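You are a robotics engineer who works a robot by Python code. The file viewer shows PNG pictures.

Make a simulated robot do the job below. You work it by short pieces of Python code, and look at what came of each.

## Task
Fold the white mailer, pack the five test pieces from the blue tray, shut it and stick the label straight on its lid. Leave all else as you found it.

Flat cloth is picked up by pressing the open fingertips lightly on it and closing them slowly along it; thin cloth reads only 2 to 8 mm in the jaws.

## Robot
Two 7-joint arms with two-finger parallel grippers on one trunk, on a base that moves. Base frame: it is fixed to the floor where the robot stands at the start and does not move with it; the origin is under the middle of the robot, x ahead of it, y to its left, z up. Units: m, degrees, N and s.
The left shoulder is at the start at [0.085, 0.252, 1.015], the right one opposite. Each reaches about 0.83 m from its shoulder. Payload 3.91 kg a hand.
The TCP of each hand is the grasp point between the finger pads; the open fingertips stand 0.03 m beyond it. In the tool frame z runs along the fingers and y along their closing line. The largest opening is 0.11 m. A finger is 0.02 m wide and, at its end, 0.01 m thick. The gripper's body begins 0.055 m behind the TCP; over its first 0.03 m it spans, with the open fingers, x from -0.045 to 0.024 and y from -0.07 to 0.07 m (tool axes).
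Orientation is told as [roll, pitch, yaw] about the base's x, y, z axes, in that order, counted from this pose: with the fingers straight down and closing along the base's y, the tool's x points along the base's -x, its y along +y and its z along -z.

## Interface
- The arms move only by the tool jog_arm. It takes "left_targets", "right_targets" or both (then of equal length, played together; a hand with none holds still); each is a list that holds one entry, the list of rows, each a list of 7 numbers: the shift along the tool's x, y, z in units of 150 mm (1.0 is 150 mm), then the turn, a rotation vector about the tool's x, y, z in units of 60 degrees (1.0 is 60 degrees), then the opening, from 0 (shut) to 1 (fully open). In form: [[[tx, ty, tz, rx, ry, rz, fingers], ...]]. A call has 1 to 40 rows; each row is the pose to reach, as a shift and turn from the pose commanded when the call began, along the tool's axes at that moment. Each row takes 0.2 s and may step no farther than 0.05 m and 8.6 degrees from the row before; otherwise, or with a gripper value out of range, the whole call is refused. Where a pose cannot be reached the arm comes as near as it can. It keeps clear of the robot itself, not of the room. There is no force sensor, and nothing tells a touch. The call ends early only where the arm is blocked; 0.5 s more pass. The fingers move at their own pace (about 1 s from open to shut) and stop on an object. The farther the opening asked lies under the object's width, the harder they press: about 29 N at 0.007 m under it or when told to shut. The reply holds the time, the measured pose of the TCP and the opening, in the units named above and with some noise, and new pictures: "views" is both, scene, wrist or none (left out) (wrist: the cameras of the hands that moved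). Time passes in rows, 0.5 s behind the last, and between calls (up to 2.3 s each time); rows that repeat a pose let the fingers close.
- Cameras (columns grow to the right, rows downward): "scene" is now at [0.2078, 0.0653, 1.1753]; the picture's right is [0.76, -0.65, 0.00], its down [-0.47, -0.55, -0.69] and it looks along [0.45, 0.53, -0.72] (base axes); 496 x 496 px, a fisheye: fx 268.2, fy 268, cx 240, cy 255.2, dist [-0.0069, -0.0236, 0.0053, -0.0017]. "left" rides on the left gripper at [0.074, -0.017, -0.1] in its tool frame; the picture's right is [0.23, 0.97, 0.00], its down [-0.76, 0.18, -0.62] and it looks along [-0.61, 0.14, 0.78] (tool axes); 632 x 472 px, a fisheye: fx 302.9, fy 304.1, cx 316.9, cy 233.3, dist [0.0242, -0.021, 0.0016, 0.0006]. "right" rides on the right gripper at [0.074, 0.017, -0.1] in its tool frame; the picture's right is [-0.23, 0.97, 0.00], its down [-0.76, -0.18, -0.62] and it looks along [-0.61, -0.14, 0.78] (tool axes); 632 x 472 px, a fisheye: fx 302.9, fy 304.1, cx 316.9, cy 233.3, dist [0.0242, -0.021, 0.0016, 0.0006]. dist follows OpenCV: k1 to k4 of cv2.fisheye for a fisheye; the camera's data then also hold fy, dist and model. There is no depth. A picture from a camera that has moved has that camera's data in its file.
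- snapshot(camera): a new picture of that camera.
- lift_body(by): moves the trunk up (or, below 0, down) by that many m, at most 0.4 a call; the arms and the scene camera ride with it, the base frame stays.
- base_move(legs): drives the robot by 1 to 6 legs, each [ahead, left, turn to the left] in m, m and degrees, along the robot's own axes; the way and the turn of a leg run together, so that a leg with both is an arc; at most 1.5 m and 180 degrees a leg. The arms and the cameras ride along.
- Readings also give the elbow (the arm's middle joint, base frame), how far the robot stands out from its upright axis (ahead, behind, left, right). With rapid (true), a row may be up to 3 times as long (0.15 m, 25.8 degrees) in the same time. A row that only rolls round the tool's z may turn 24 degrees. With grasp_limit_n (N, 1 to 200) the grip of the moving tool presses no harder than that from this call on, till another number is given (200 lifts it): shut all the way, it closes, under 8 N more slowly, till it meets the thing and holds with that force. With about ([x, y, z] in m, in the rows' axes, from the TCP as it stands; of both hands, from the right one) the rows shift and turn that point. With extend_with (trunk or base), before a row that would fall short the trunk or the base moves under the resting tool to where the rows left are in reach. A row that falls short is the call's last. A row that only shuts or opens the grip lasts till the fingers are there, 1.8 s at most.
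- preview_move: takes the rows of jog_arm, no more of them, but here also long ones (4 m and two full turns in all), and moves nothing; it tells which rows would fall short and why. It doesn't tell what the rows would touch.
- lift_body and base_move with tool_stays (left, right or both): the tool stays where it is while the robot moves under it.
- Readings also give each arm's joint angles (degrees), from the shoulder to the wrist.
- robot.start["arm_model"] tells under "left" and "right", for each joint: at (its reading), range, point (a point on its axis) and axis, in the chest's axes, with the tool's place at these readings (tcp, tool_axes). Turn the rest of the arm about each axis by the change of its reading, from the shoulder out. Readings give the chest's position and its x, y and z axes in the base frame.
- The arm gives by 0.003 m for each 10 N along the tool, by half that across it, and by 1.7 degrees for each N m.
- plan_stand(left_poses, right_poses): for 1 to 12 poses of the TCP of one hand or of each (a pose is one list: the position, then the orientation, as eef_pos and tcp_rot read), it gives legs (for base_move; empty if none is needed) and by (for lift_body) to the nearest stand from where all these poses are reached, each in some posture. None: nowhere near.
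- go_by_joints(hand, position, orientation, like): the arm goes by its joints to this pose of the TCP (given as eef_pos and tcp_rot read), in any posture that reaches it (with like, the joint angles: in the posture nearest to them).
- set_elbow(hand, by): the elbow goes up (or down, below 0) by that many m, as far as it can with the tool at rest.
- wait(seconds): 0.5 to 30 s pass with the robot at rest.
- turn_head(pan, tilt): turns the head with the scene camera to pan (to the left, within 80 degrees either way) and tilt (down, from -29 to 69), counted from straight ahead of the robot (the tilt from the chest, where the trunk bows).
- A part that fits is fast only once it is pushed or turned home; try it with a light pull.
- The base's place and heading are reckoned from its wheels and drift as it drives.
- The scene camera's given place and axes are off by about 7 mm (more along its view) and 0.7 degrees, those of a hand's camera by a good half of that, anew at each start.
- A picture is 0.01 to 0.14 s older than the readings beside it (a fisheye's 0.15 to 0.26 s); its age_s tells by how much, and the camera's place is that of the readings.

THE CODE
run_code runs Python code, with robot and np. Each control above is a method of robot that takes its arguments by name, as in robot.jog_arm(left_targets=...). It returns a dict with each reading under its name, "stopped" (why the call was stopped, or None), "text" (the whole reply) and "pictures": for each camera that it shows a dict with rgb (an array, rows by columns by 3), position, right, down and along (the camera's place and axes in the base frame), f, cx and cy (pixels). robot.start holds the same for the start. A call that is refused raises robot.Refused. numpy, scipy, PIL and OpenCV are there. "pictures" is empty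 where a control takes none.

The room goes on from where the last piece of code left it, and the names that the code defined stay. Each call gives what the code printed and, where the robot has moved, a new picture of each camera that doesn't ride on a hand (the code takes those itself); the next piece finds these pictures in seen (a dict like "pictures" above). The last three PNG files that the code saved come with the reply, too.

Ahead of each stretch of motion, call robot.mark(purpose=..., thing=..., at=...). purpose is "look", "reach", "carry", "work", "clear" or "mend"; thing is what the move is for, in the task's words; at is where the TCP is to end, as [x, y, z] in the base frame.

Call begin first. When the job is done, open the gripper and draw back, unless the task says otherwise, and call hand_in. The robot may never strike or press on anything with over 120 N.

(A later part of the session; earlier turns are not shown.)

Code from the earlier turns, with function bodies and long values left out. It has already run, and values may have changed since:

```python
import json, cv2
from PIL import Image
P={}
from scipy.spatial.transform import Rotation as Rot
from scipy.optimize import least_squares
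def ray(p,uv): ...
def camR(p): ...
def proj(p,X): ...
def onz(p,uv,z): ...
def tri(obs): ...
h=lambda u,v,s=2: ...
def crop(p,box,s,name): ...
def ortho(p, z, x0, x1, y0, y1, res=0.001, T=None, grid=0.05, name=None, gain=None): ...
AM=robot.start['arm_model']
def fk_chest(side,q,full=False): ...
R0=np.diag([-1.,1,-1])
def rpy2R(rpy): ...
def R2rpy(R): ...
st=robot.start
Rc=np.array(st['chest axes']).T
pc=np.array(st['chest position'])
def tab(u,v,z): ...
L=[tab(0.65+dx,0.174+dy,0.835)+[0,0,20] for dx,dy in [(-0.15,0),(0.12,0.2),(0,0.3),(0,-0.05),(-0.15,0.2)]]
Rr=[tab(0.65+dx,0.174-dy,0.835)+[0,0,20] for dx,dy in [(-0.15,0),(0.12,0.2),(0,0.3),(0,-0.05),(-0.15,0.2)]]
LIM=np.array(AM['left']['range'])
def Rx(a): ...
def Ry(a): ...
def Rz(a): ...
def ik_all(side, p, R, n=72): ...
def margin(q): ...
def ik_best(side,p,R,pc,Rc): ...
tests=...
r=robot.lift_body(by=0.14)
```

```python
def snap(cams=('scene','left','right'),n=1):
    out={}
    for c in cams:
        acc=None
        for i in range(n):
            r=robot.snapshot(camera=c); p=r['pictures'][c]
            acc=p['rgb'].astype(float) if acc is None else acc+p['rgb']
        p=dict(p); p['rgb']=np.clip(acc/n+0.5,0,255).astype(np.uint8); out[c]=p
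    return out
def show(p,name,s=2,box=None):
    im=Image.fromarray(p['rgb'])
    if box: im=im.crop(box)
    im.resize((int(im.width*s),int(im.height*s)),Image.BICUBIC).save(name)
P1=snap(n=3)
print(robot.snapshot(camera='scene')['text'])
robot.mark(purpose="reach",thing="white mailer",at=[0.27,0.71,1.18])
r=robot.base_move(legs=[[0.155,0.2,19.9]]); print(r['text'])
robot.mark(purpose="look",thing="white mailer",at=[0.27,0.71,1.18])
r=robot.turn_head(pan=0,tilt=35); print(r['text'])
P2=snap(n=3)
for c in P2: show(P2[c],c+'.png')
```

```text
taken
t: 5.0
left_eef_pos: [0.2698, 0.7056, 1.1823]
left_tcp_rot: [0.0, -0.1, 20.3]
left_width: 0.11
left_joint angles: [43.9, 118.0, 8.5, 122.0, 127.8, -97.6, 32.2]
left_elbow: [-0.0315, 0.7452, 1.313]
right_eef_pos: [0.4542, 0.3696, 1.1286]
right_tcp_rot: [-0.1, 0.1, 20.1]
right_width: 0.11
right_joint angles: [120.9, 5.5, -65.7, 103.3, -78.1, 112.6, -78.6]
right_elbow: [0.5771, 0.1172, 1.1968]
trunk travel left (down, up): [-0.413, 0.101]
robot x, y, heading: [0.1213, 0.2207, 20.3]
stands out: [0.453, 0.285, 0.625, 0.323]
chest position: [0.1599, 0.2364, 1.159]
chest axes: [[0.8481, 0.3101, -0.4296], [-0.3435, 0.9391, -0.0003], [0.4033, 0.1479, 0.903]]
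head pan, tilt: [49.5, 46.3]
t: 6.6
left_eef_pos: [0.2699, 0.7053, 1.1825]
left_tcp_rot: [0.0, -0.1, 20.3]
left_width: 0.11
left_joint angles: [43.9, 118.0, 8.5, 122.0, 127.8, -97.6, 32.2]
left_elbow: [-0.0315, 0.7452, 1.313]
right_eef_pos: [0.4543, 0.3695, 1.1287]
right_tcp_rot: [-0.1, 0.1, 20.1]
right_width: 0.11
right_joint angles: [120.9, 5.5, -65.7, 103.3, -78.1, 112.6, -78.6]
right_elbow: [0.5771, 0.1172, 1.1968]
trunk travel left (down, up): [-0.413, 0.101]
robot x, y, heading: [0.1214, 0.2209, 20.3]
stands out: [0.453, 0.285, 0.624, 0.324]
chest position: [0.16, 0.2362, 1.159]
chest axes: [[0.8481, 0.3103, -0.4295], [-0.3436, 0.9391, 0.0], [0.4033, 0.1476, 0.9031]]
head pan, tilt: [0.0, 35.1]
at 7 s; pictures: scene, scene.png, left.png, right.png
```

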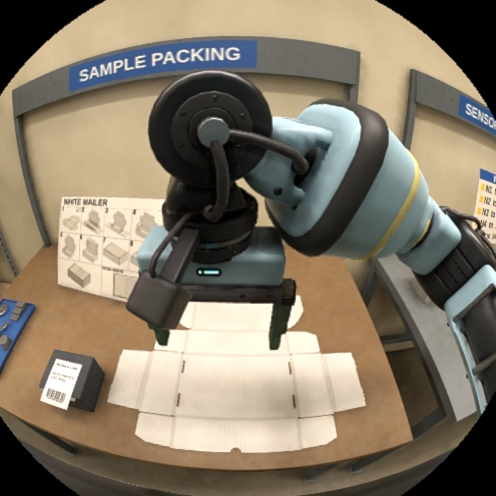

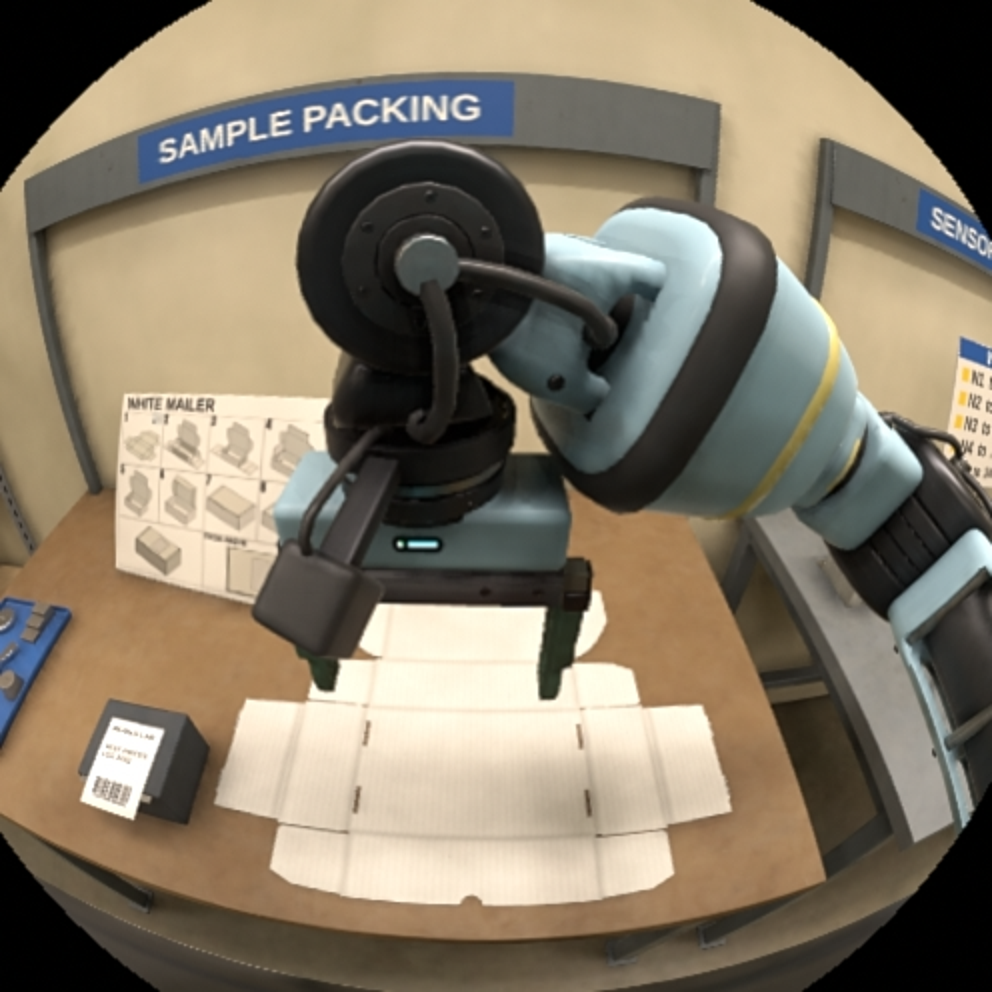

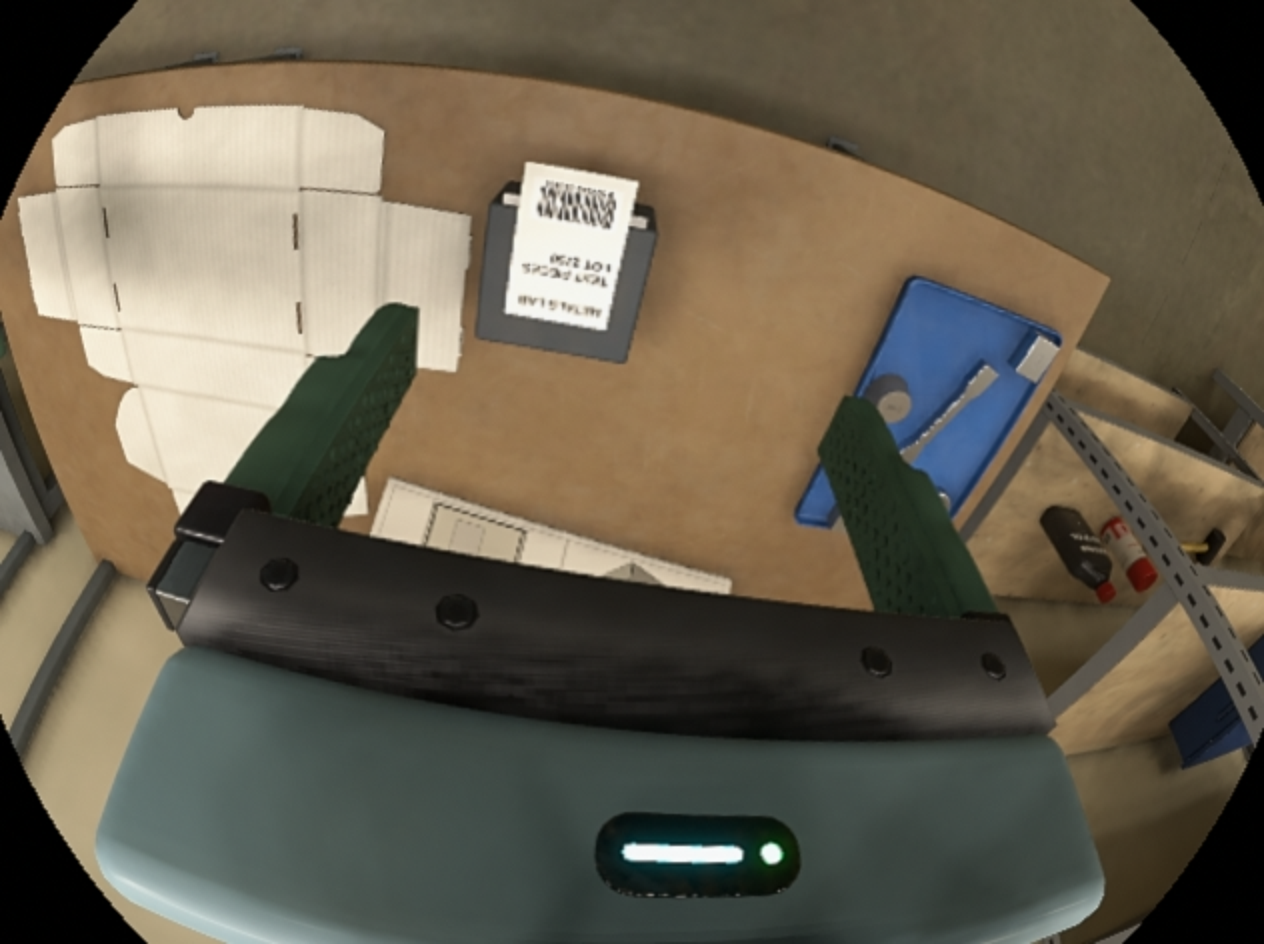

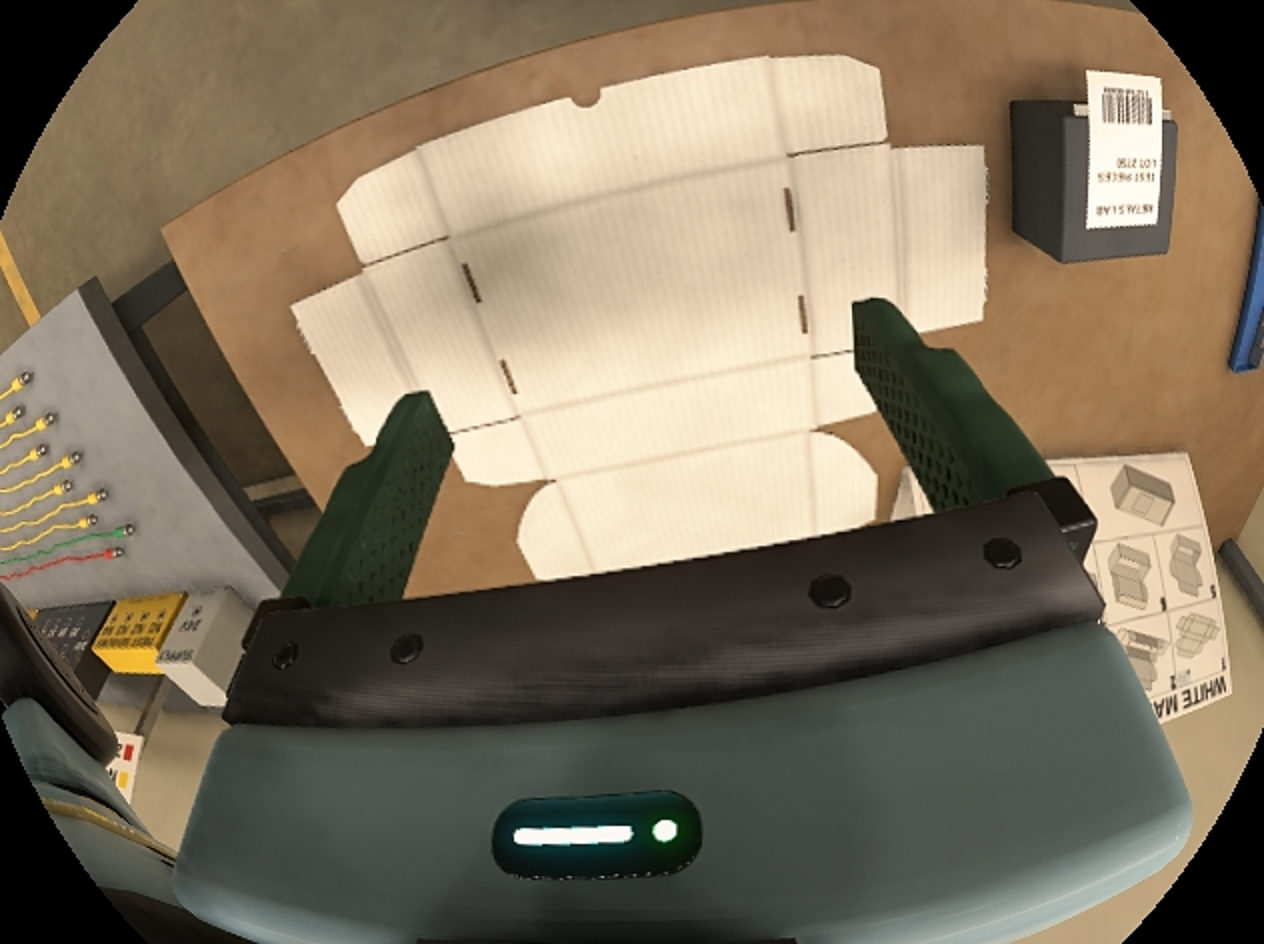

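```python
def frame(x,y,yaw,z=0.0):
    T=np.eye(4); T[:3,:3]=Rz(yaw); T[:3,3]=[x,y,z]; return T
TB=frame(0.551,0.380,20.0,0.80)
for c,nm in zip(['scene','left','right'],'abc'):
    ortho(P2[c],0.003,-0.2,0.42,-0.35,0.35,res=0.0005,T=TB,name=nm+'.png',gain=(80,255))
```

```text
at 7 s; pictures: a.png, b.png, c.png
```

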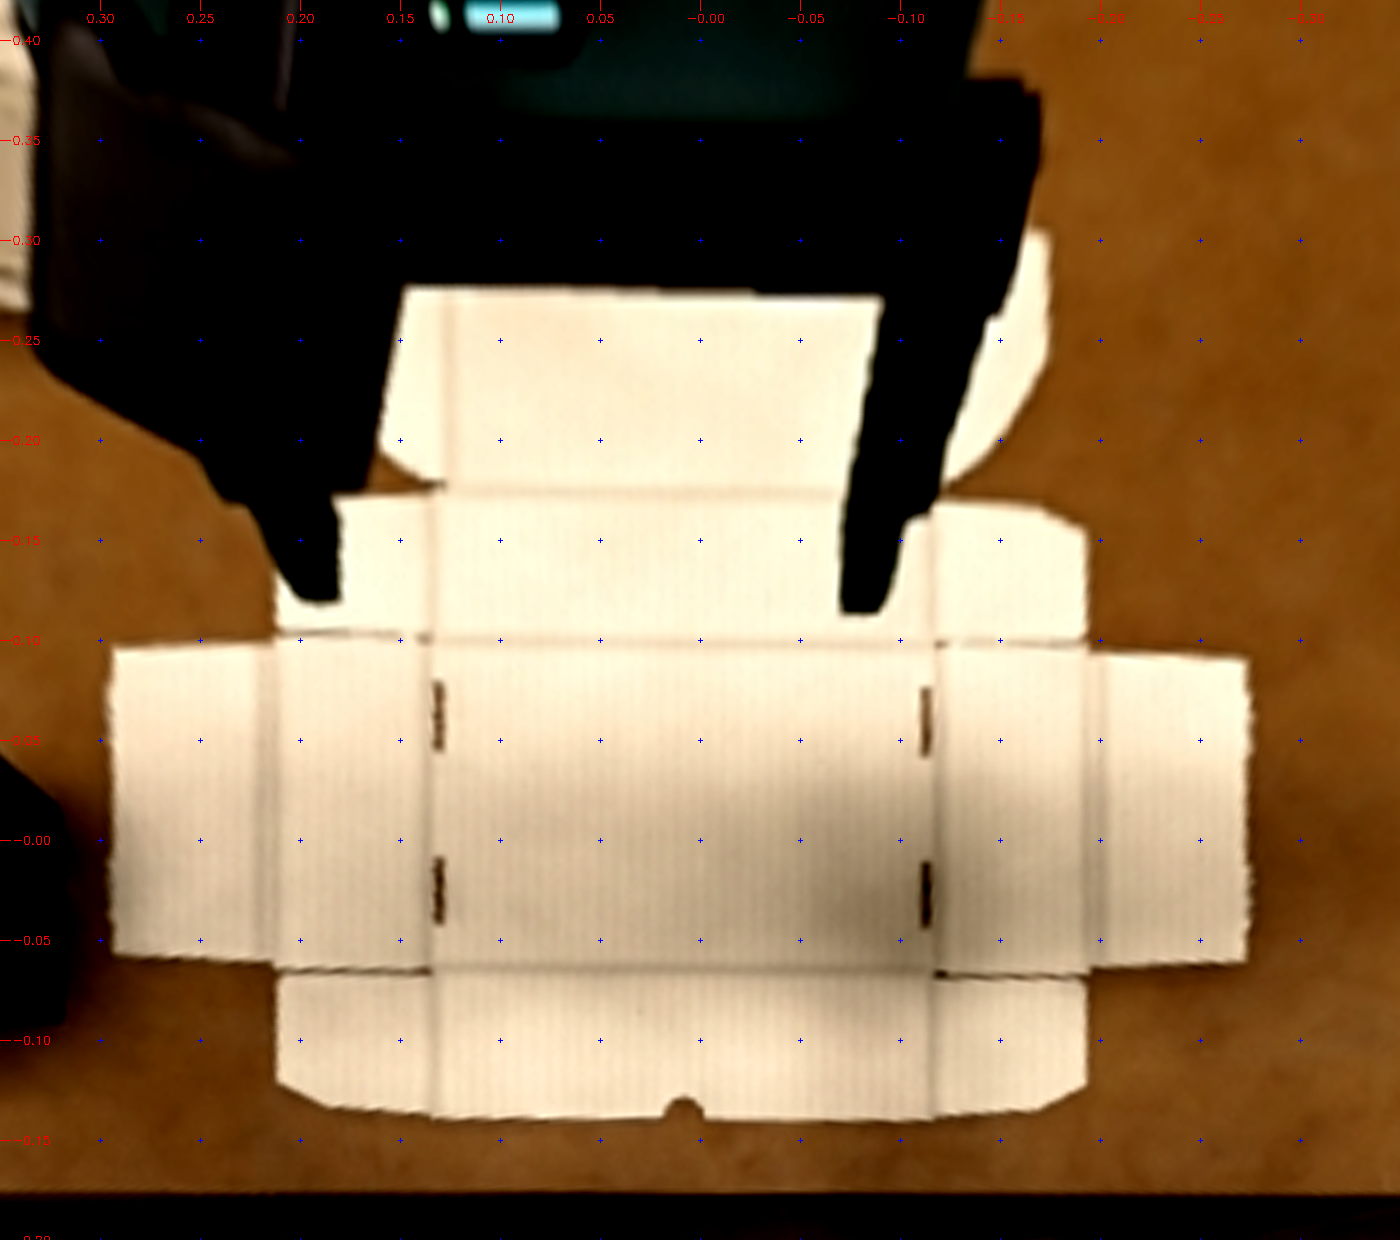

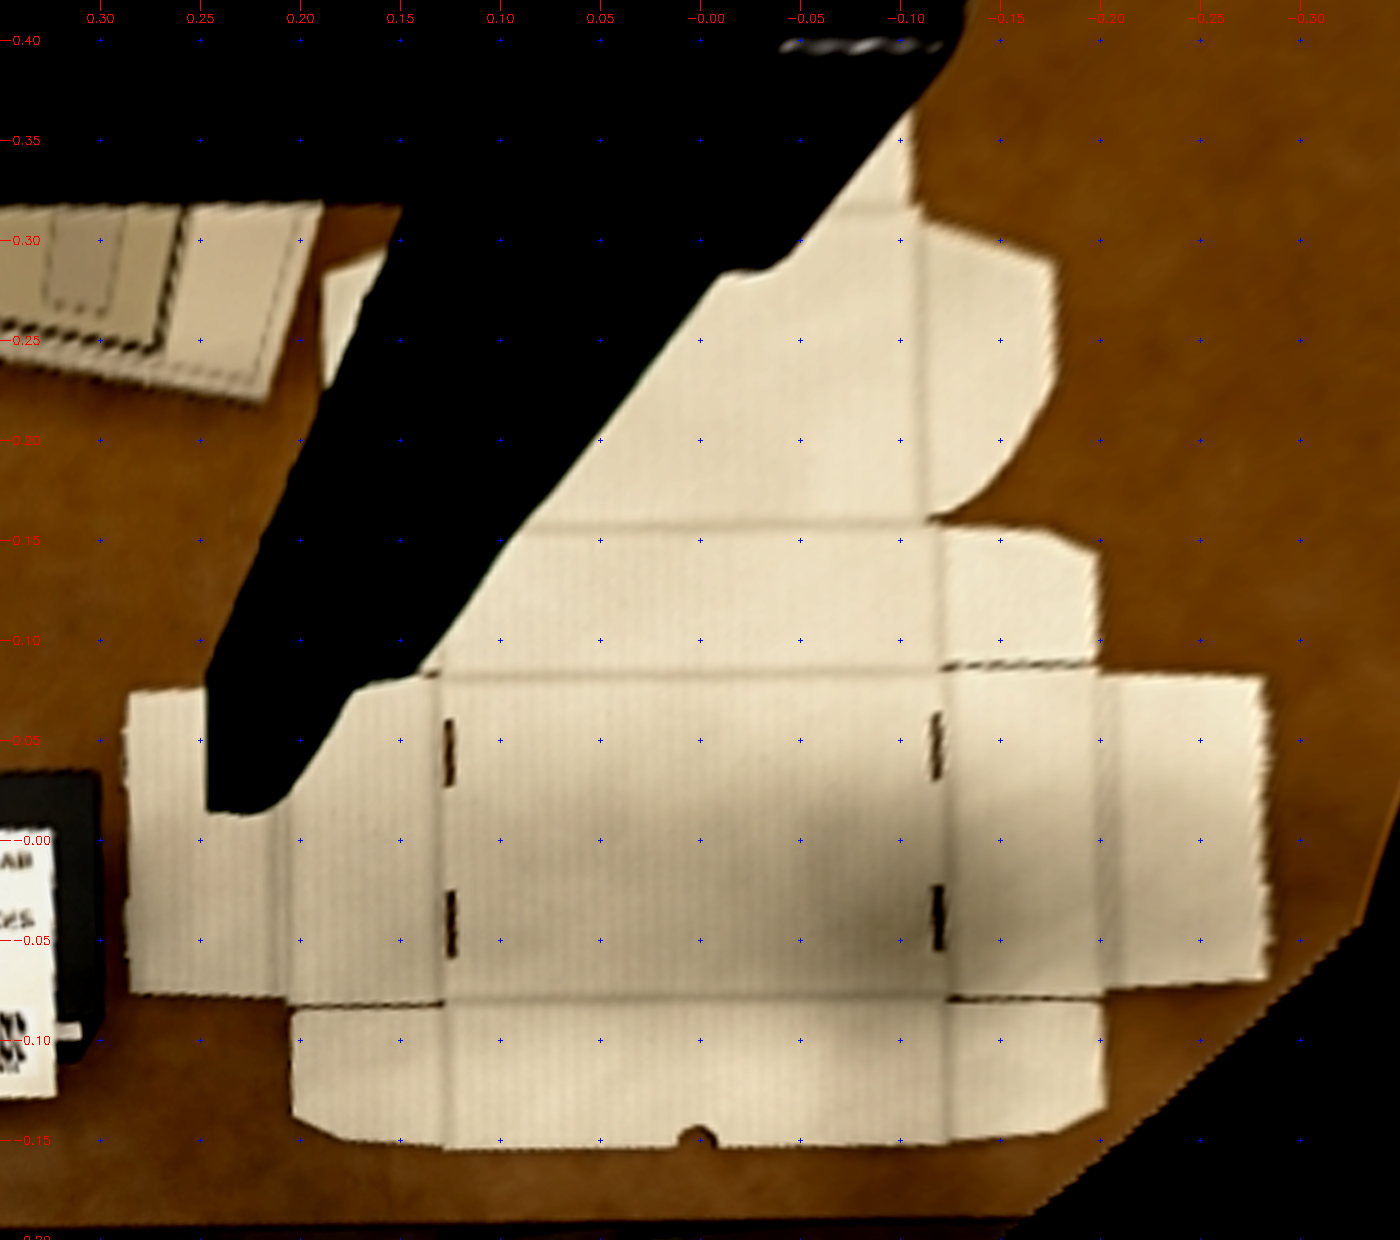

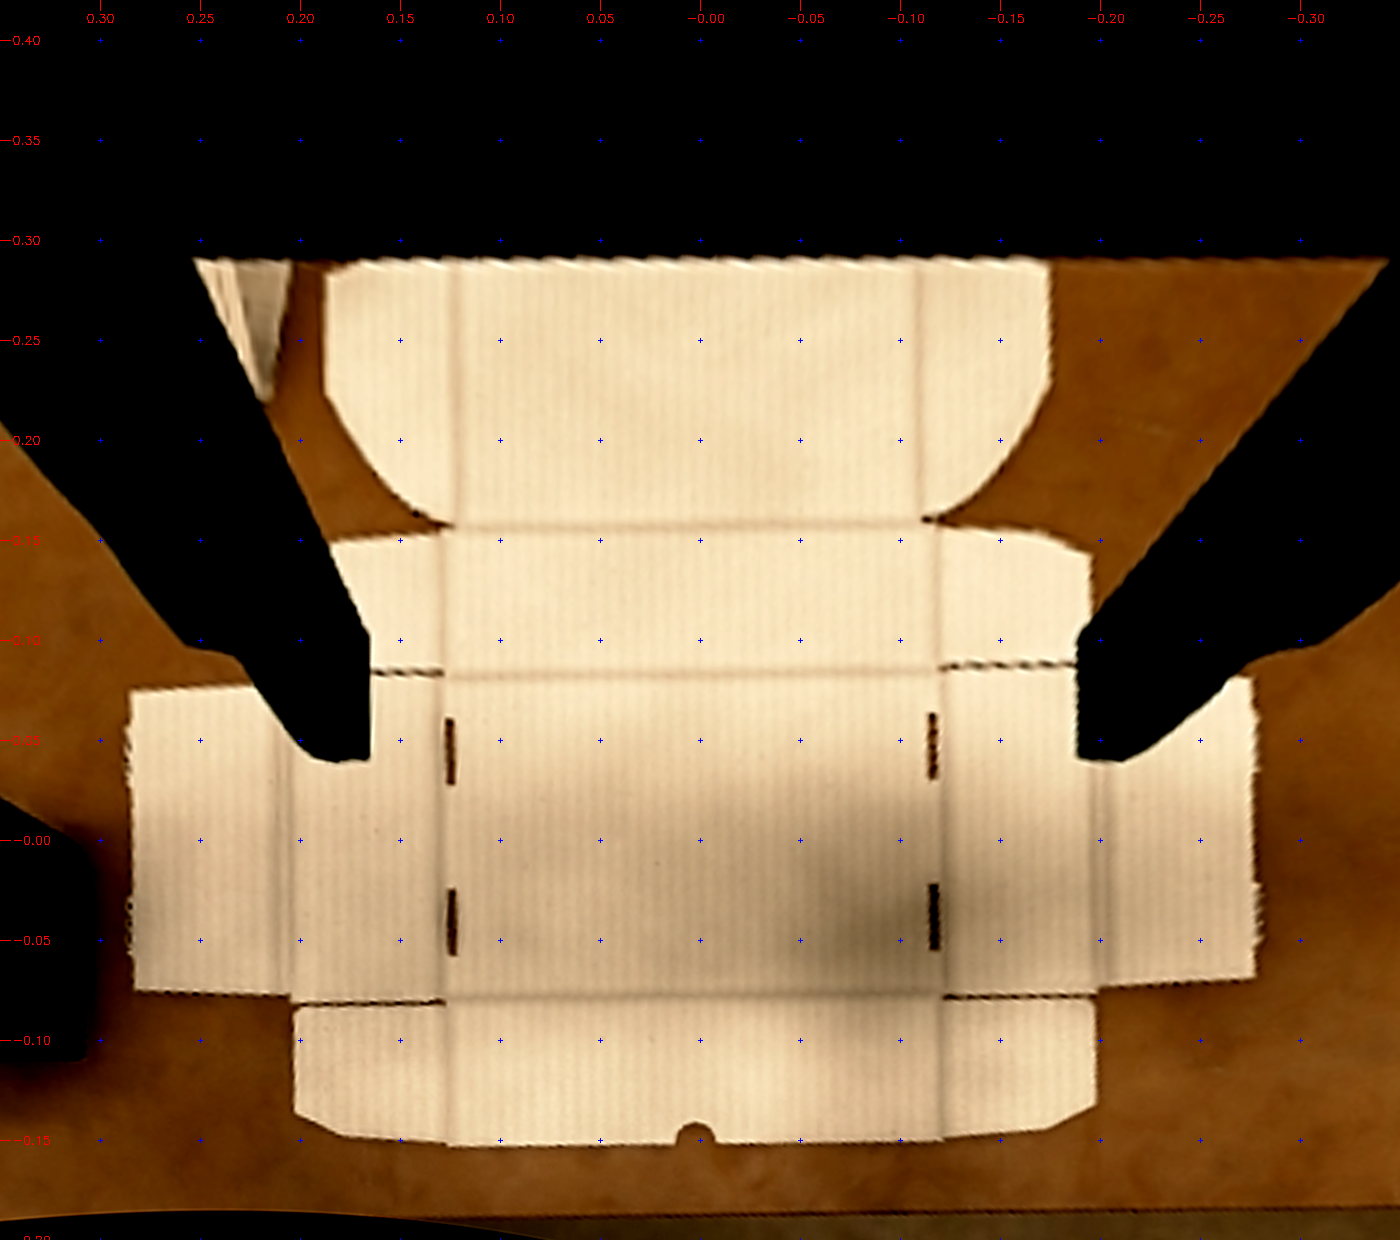

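```python
px2B=lambda c,r:np.array([0.42-0.0005*r,0.35-0.0005*c])
F={'sLb':(450,751),'sLf':(452,922),'sRb':(933,746),'sRf':(934,917),'notch':(695,1130),'iLb':(130,690),'iLf':(134,990),'iRb':(1252,678),'iRf':(1256,976),
'eLf':(295,1112),'eRf':(1097,1104),'eRb':(1092,555),'kLf':(443,1001),'kRf':(943,997),'kLb':(443,673),'kRb':(941,667),'mLf':(293,1001),'mRf':(1097,994),'lL':(440,524),'lR':(935,520),'dL':(325,392),'dR':(1052,385)}
F={k:px2B(*v) for k,v in F.items()}
def patch(p,c,half,z=0.003,res=0.0005):
    img=ortho(p,z,c[0]-half,c[0]+half-1e-9,c[1]-half,c[1]+half-1e-9,res=res,T=TB,grid=0)
    return cv2.GaussianBlur(img[:,:,2].astype(np.float32),(0,0),2.0)
views={'s0':P['scene'],'l0':P['left'],'r0':P['right'],'s1':P1['scene'],'l1':P1['left'],'r1':P1['right'],'s2':P2['scene'],'l2':P2['left'],'r2':P2['right']}
OBS=[]
for vn,p in views.items():
    res=[]
    for k,c in F.items():
        ref=P2['right'] if k not in('iRb','eRb') else P2['left']
        hs=0.022 if k[0]=='s' else 0.012
        t=patch(ref,c+(np.array([0,-0.005]) if k=='iRb' else np.array([0,-0.003]) if k=='eRb' else 0),hs); s=patch(p,c,hs+0.028)
        m=cv2.matchTemplate(s,t,cv2.TM_CCOEFF_NORMED); _,mx,_,loc=cv2.minMaxLoc(m)
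        off=-(np.array([loc[1],loc[0]])-56)*0.0005
        res.append((k,mx,off))
    good=[x for x in res if x[1]>0.85]
    if len(good)<3: print(vn,'few'); continue
    med=np.median([x[2] for x in good],0)
    good=[x for x in good if np.linalg.norm(x[2]-med)<0.011]
    print(vn,' '.join(f"{k}:{o[0]*1000:.1f},{o[1]*1000:.1f}({mx:.2f})" for k,mx,o in good))
    for k,mx,o in good:
        X=TB[:3,:3]@np.array([*(F[k]+o),0.003])+TB[:3,3]
        OBS.append((vn,k,proj(p,X)[0]))
```

```text
s0 sLb:9.5,2.5(0.93) sLf:10.0,4.0(0.96) sRb:6.0,1.0(0.91) sRf:5.5,2.0(0.95) notch:8.5,4.5(0.99) iLb:16.5,6.0(0.96) iLf:15.0,7.0(0.97) iRf:2.0,3.0(0.99) eLf:12.5,6.5(0.98) eRf:5.0,3.5(1.00) eRb:2.0,1.0(0.99) kLf:11.0,3.0(0.86) mLf:13.0,6.0(0.96) mRf:3.5,3.0(0.97) lL:11.0,1.5(0.94) lR:4.0,-3.0(0.93) dL:11.5,0.0(0.99) dR:2.5,-1.5(1.00)
l0 sLb:-2.5,-2.0(0.97) sLf:-2.5,-1.5(0.98) notch:-2.0,-2.5(1.00) iLf:-2.5,-1.5(1.00) iRf:-1.0,-5.5(0.99) eLf:-2.5,-1.5(1.00) eRf:-1.5,-4.0(1.00) kLf:-2.5,-2.0(0.97) kLb:-3.5,-1.5(0.94) mLf:-2.5,-1.5(0.99)
r0 notch:-4.5,-7.0(0.98) iRf:-6.0,-4.5(0.99) kLb:-8.5,-10.0(0.94) lL:-9.0,-11.0(0.98)
s1 sLb:11.5,3.5(0.93) sLf:10.5,4.5(0.96) sRb:3.5,2.5(0.90) sRf:5.0,3.0(0.94) notch:7.5,5.5(0.98) iLb:14.0,6.5(0.96) iLf:13.0,8.0(0.95) iRf:0.5,4.0(0.98) eRf:3.5,4.5(0.99) eRb:1.5,1.5(1.00) kLf:9.5,4.5(0.86) mLf:11.5,6.5(0.96) mRf:2.5,3.5(0.97) lL:10.0,2.0(0.94) lR:4.0,-1.0(0.92) dL:8.0,0.5(0.98) dR:0.5,0.0(0.99)
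l1 sLb:1.5,-2.0(0.97) sLf:0.0,-1.5(0.98) sRb:2.5,-4.5(0.91) notch:-0.5,-3.0(0.99) iLf:-1.0,-0.5(0.99) iRf:1.0,-7.0(0.99) eLf:-1.0,-1.0(0.99) eRf:0.0,-5.5(1.00) eRb:2.5,-5.0(1.00) kLf:-0.5,-2.0(0.95) kLb:1.0,-1.5(0.96) kRb:2.5,-4.0(0.93) mLf:-0.5,-1.0(0.99) lL:1.0,-2.5(0.97) lR:3.0,-5.0(0.98) dL:-0.5,-1.5(1.00)
r1 sLb:-2.5,-4.5(0.97) sLf:-2.5,-4.5(0.97) notch:-2.0,-4.0(0.99) iLb:-3.0,-4.5(1.00) iLf:-3.0,-13.0(0.93) iRb:-2.0,-4.5(0.99) iRf:-2.5,-4.5(1.00) eLf:-2.5,-5.0(0.99) eRf:-2.5,-4.0(1.00) eRb:-7.0,-6.0(0.94) kLf:-3.0,-5.0(0.96) kRf:-2.5,-5.5(0.87) kLb:-2.5,-4.5(0.94) mLf:-3.0,-5.0(0.99) lL:-2.0,-4.5(0.98) dL:-1.5,-4.0(1.00)
s2 sLb:17.5,5.5(0.97) sLf:15.5,6.5(0.98) sRb:12.0,3.0(0.97) sRf:10.5,4.0(0.97) notch:12.5,6.0(0.99) iLb:21.5,9.0(0.99) iLf:17.5,10.5(0.99) iRb:9.5,3.0(1.00) iRf:8.5,4.0(0.99) eLf:15.5,9.0(0.99) eRf:9.5,4.5(1.00) eRb:11.5,2.5(1.00) kLf:15.5,6.5(0.95) kRf:11.0,4.5(0.97) kLb:17.5,4.5(0.86) kRb:12.0,4.0(0.87) mLf:16.5,8.5(0.99) mRf:9.5,4.5(0.99) lL:20.0,5.0(0.98) dR:13.5,1.0(1.00)
l2 sLb:-0.5,0.5(0.99) sLf:-1.0,0.5(0.99) sRb:-0.5,-2.0(0.98) sRf:-0.5,-2.0(0.98) notch:-1.5,-1.0(0.99) iLb:-0.5,1.5(1.00) iLf:-1.0,2.0(0.99) iRb:0.0,-5.0(1.00) iRf:-1.0,-5.5(0.95) eLf:-1.5,1.0(1.00) eRf:-1.5,-4.5(0.99) eRb:0.0,-3.0(1.00) kLf:-1.0,0.0(0.98) kRf:-1.0,-2.5(0.98) kRb:0.0,-1.0(0.96) mLf:-1.0,1.0(0.99) mRf:-1.0,-3.5(0.99) lR:0.5,-2.5(0.98) dR:0.5,-3.0(0.99)
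r2 sLb:0.0,0.0(1.00) sLf:0.0,0.0(1.00) sRb:0.0,0.0(1.00) sRf:0.0,0.0(1.00) notch:0.0,0.0(1.00) iLb:0.0,0.0(1.00) iLf:0.0,0.0(1.00) iRb:-0.5,0.0(0.95) iRf:0.0,0.0(1.00) eLf:0.0,0.0(1.00) eRf:0.0,0.0(1.00) eRb:-0.5,0.5(0.99) kLf:0.0,0.0(1.00) kRf:0.0,0.0(1.00) kLb:0.0,0.0(1.00) kRb:0.0,0.0(1.00) mLf:0.0,0.0(1.00) mRf:0.0,0.0(1.00) lL:0.0,0.0(1.00) lR:0.0,0.0(1.00) dL:0.0,0.0(1.00) dR:0.0,0.0(1.00)
at 7 s; pictures: none, as the robot has not moved
```

```python
CAL={c:np.zeros(6) for c in ['scene','left','right']}
def corr(p,d):
    R=camR(p); q=dict(p); q['position']=p['position']+R@d[:3]; R2=R@Rot.from_rotvec(d[3:6]).as_matrix()
    q['right'],q['down'],q['along']=R2.T; return q
def drift(p,d):
    q=dict(p); R=Rz(np.degrees(d[2])); q['position']=R@p['position']+[d[0],d[1],0]
    for k in ['right','down','along']: q[k]=R@p[k]
    return q
cn={'s':'scene','l':'left','r':'right'}
keys=list(F); vns=list(views)
def unpack(x):
    cal={c:x[6*i:6*i+6] for i,c in enumerate(['scene','left','right'])}
    return cal,x[18:21],x[21:21+6*9].reshape(9,6),x[75:].reshape(-1,3)
OB=[o for o in OBS if not (o[0]=='r1' and o[1] in('iLf','eRb'))]
def resid(x):
    cal,dr,pv,X=unpack(x); r=[]
    V={}
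    for i,vn in enumerate(vns):
        p=corr(views[vn],cal[cn[vn[0]]]+pv[i])
        V[vn]=drift(p,dr) if vn[1]!='2' else p
    for vn in vns:
        o=[a for a in OB if a[0]==vn]
        r+=list(((proj(V[vn],X[[keys.index(a[1]) for a in o]])-np.array([a[2] for a in o]))/0.35).ravel())
    r+=list(cal['scene']/np.array([.005,.005,.008,.009,.009,.009]))
    for c in['left','right']: r+=list(cal[c]/np.array([.003,.003,.004,.005,.005,.005]))
    r+=list(dr/np.array([.01,.01,.02])); r+=list((pv/np.array([.0005]*3+[.0015]*3)).ravel())
    fl=[keys.index(k) for k in['sLb','sLf','sRb','sRf','kLf','kRf','kLb','kRb']]
    r+=list((X[fl,2]-X[fl,2].mean())/0.0003)
    return np.array(r)
x0=np.concatenate([np.zeros(75),np.array([TB[:3,:3]@np.array([*F[k],0.003])+TB[:3,3] for k in keys]).ravel()])
sol=least_squares(resid,x0,loss='soft_l1',x_scale=0.001)
cal,dr,pv,X=unpack(sol.x); cov=np.linalg.inv(sol.jac.T@sol.jac); sd=np.sqrt(np.diag(cov))
print(cal,dr,np.sqrt(np.mean(sol.fun**2)))
print(sd[:18])
XB=(X-TB[:3,3])@TB[:3,:3]
for k,x,s in zip(keys,XB,sd[75:].reshape(-1,3)): print(k,x,s)
```

```text
{'scene': array([ 0.0004,  0.0079, -0.0086, -0.0031,  0.0002, -0.0167]), 'left': array([ 0.0021, -0.0005,  0.0016, -0.0012,  0.0019,  0.0024]), 'right': array([ 0.0004,  0.0013, -0.0011,  0.0011, -0.0008, -0.    ])} [-0.0012 -0.0005 -0.0003] 0.4073274440814267
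[0.0019 0.0023 0.0023 0.0024 0.0032 0.0029 0.0022 0.0021 0.0027 0.0028 0.0027 0.0029 0.0015 0.0019 0.0027 0.0026 0.0025 0.0028]
sLb [ 0.0482  0.1261 -0.0036] [0.0023 0.0019 0.0036]
sLf [-0.039   0.1254 -0.0036] [0.002  0.0018 0.0036]
sRb [ 0.0504 -0.1197 -0.0036] [0.0025 0.0019 0.0036]
sRf [-0.0366 -0.1201 -0.0036] [0.0022 0.0018 0.0036]
notch [-0.1451  0.0018 -0.0025] [0.0018 0.0016 0.0035]
iLb [ 0.0789  0.2889 -0.0032] [0.0025 0.0023 0.0038]
iLf [-0.0733  0.2873 -0.0037] [0.0021 0.002  0.0037]
iRb [ 0.0839 -0.2816 -0.0025] [0.003  0.0023 0.0038]
iRf [-0.0673 -0.2837 -0.0025] [0.0024 0.0022 0.0036]
eLf [-0.1356  0.2053 -0.0034] [0.0019 0.0018 0.0036]
eRf [-0.1322 -0.2025 -0.0022] [0.0021 0.0019 0.0035]
eRb [ 0.1462 -0.1997 -0.0025] [0.0031 0.0022 0.0038]
kLf [-0.0791  0.1295 -0.0037] [0.0019 0.0017 0.0036]
kRf [-0.0773 -0.125  -0.0037] [0.0021 0.0018 0.0036]
kLb [ 0.0876  0.1297 -0.0037] [0.0024 0.002  0.0036]
kRb [ 0.0906 -0.1234 -0.0036] [0.0027 0.0021 0.0036]
mLf [-0.0791  0.2063 -0.0035] [0.002  0.0019 0.0036]
mRf [-0.0762 -0.2028 -0.0031] [0.0022 0.002  0.0036]
lL [ 0.1637  0.131  -0.0037] [0.0028 0.0024 0.0039]
lR [ 0.1663 -0.1221 -0.0044] [0.0031 0.0022 0.0038]
dL [ 0.2306  0.1896 -0.0042] [0.0033 0.0029 0.0042]
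dR [ 0.2333 -0.1802 -0.0029] [0.0035 0.0024 0.0039]
at 7 s; pictures: none, as the robot has not moved
```

```python
CAL={c:cal[c].copy() for c in cal}
show(P2['right'],'a.png',6,(120,130,290,320))
show(P2['scene'],'b.png',8,(120,270,310,360))
im=Image.fromarray(P2['right']['rgb']).crop((520,215,630,370)).rotate(180); im.resize((im.width*7,im.height*7),Image.BICUBIC).save('c.png')
```

```text
at 7 s; pictures: a.png, b.png, c.png
```

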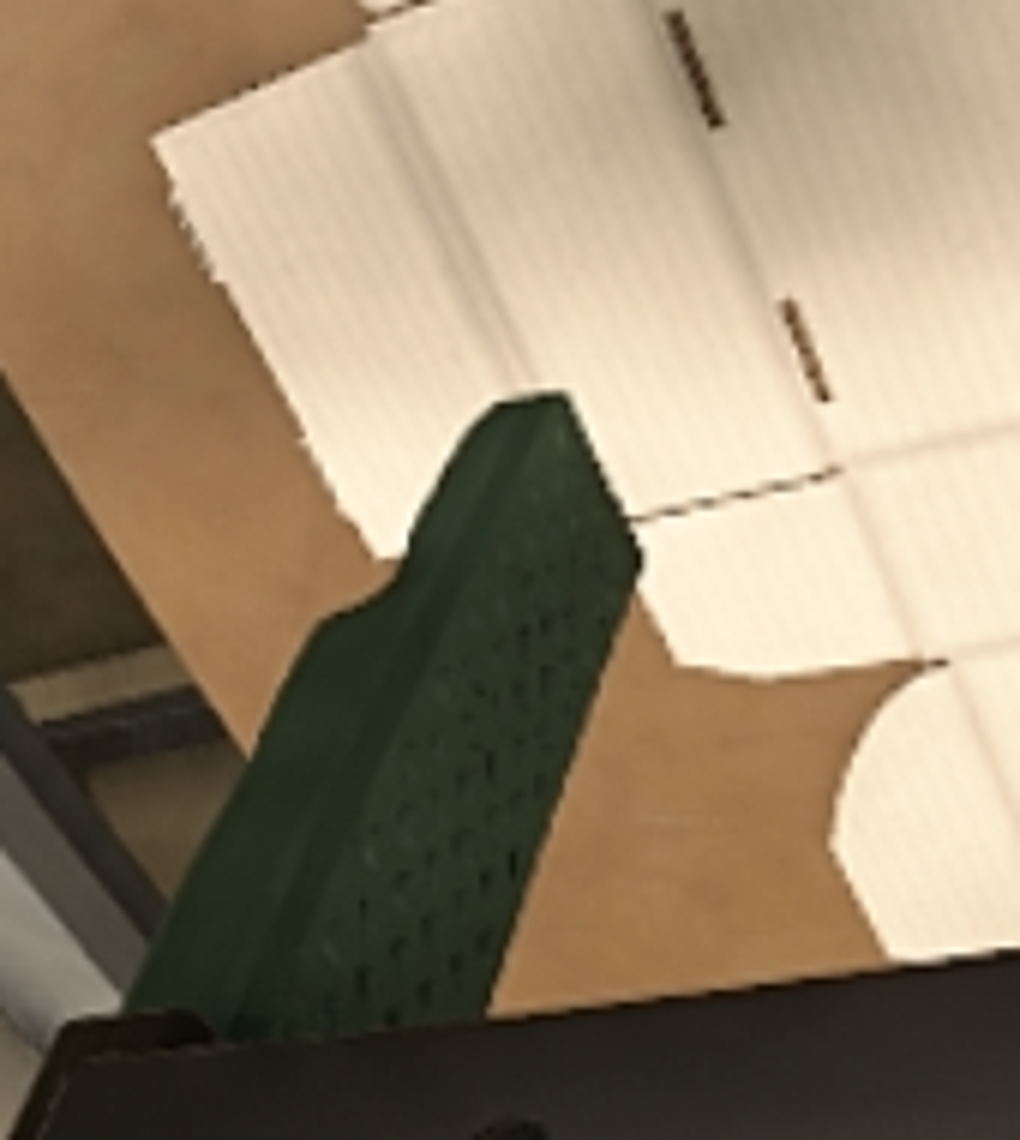

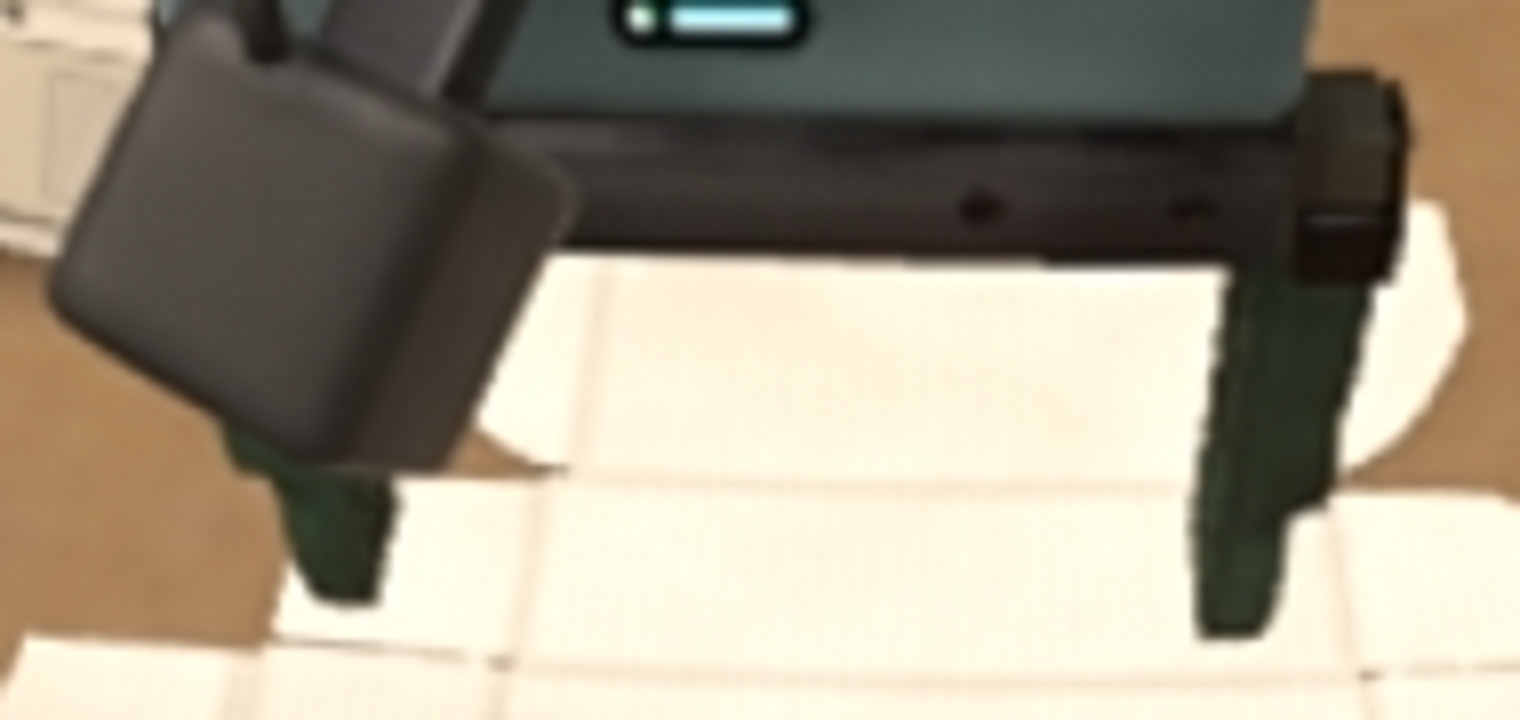

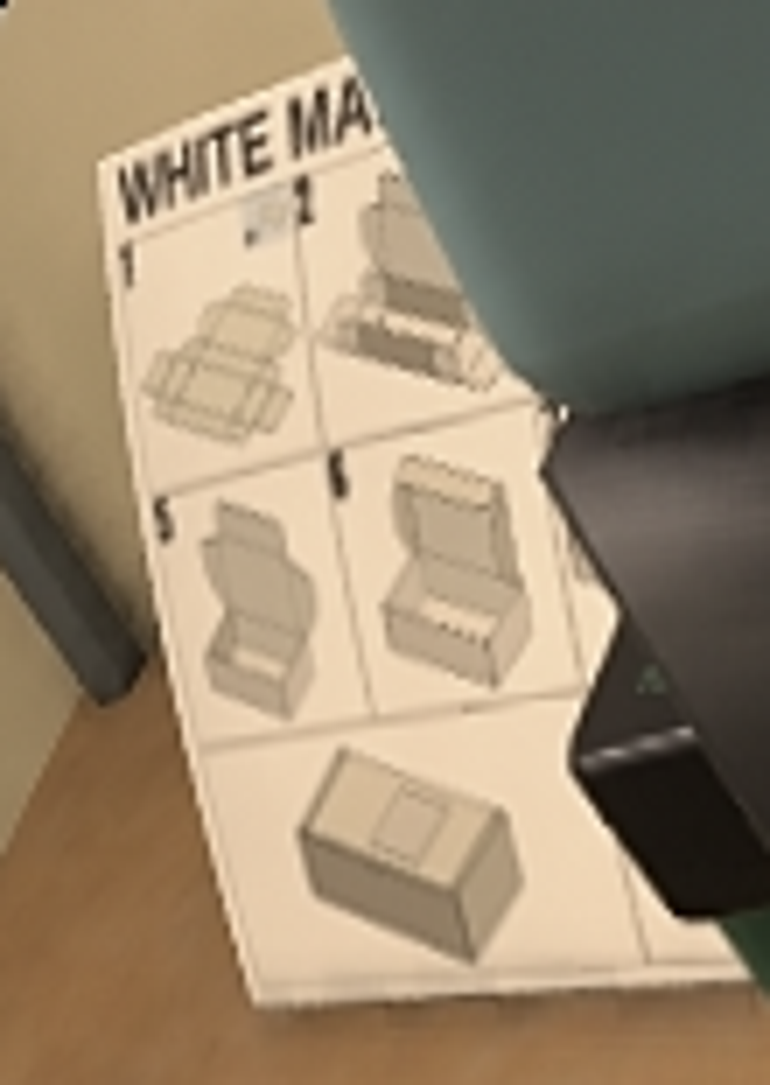

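```python
def C(p,c): return corr(p,CAL[c])
Xd=dict(zip(keys,X))
cen=np.mean([Xd[k] for k in['sLb','sLf','sRb','sRf']],0)
dv=(Xd['iLb']+Xd['iLf']-Xd['iRb']-Xd['iRf']); yaw=np.degrees(np.arctan2(dv[1],dv[0]))-90
print(cen,yaw)
TB=frame(cen[0],cen[1],yaw,cen[2]-0.0025)
ortho(C(P2['right'],'right'),0.0025,-0.2,0.3,-0.4,0.4,res=0.0006,T=TB,name='a.png',gain=(60,255),grid=0.025)
ortho(C(P1['scene'],'scene'),0.0025,-0.2,0.45,-0.4,0.4,res=0.0006,T=TB,name='b.png',gain=(60,255))
toB=lambda X:(np.array(X)-TB[:3,3])@TB[:3,:3]
frB=lambda X:np.array(X)@TB[:3,:3].T+TB[:3,3]
for k in keys: print(k,toB(Xd[k]))
cl,cr,cs=C(P2['left'],'left'),C(P2['right'],'right'),C(P2['scene'],'scene')
for nm,a,b,c in [('lab near R',(526,162),(1086,70),(135,820)),('lab near L',(639,182),(1161,77),(80,802)),('lab far R',(504,315),(1086,228),(166,728)),('lab far L',(606,330),(1157,222),(112,717)),
   ('disp far R top',(476,338),(1062,262),(187,712)),('disp far L top',(627,361),(1168,252),(108,699))]:
    x,e=tri([(cl,h(*a)),(cr,h(*b)),(cs,h(*c))]); print(nm,toB(x),e)
```

```text
[0.5554 0.3847 0.7964] 20.551663745210874
sLb [0.0436 0.1228 0.0025]
sLf [-0.0436  0.1229  0.0025]
sRb [ 0.0435 -0.123   0.0025]
sRf [-0.0435 -0.1226  0.0025]
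notch [-0.1508  0.0003  0.0036]
iLb [0.0759 0.2853 0.0029]
iLf [-0.0763  0.2852  0.0024]
iRb [ 0.0754 -0.2852  0.0036]
iRf [-0.0759 -0.2858  0.0036]
eLf [-0.1394  0.2037  0.0027]
eRf [-0.1399 -0.204   0.0039]
eRb [ 0.1385 -0.2039  0.0036]
kLf [-0.0837  0.1274  0.0024]
kRf [-0.0843 -0.1271  0.0024]
kLb [0.0831 0.126  0.0024]
kRb [ 0.0836 -0.1271  0.0025]
mLf [-0.0829  0.2042  0.0026]
mRf [-0.0839 -0.2049  0.003 ]
lL [0.1591 0.1266 0.0025]
lR [ 0.1593 -0.1265  0.0017]
dL [0.2266 0.1845 0.0019]
dR [ 0.2258 -0.1853  0.0032]
lab near R [-0.1433  0.333   0.0734] [array([-0.2,  0.2]), array([-1. ,  0.1]), array([-0.8, -0.1])]
lab near L [-0.1448  0.41    0.0747] [array([-0. , -0.1]), array([-0.7, -0.3]), array([-0.4, -0.4])]
lab far R [-0.0273  0.3332  0.075 ] [array([-0.3,  0.2]), array([-0.7,  0.9]), array([-0.8,  0.5])]
lab far L [-0.0301  0.4105  0.0762] [array([-0.3,  0.6]), array([-0.2,  0.5]), array([-0.3,  0.6])]
disp far R top [-0.0022  0.3136  0.0742] [array([-0.3,  1. ]), array([-0.3,  0.7]), array([-0.5,  1. ])]
disp far L top [-0.0042  0.4322  0.0723] [array([-0.3,  1.3]), array([-0.3, -0.6]), array([-0.2,  0.4])]
at 7 s; pictures: a.png, b.png
```

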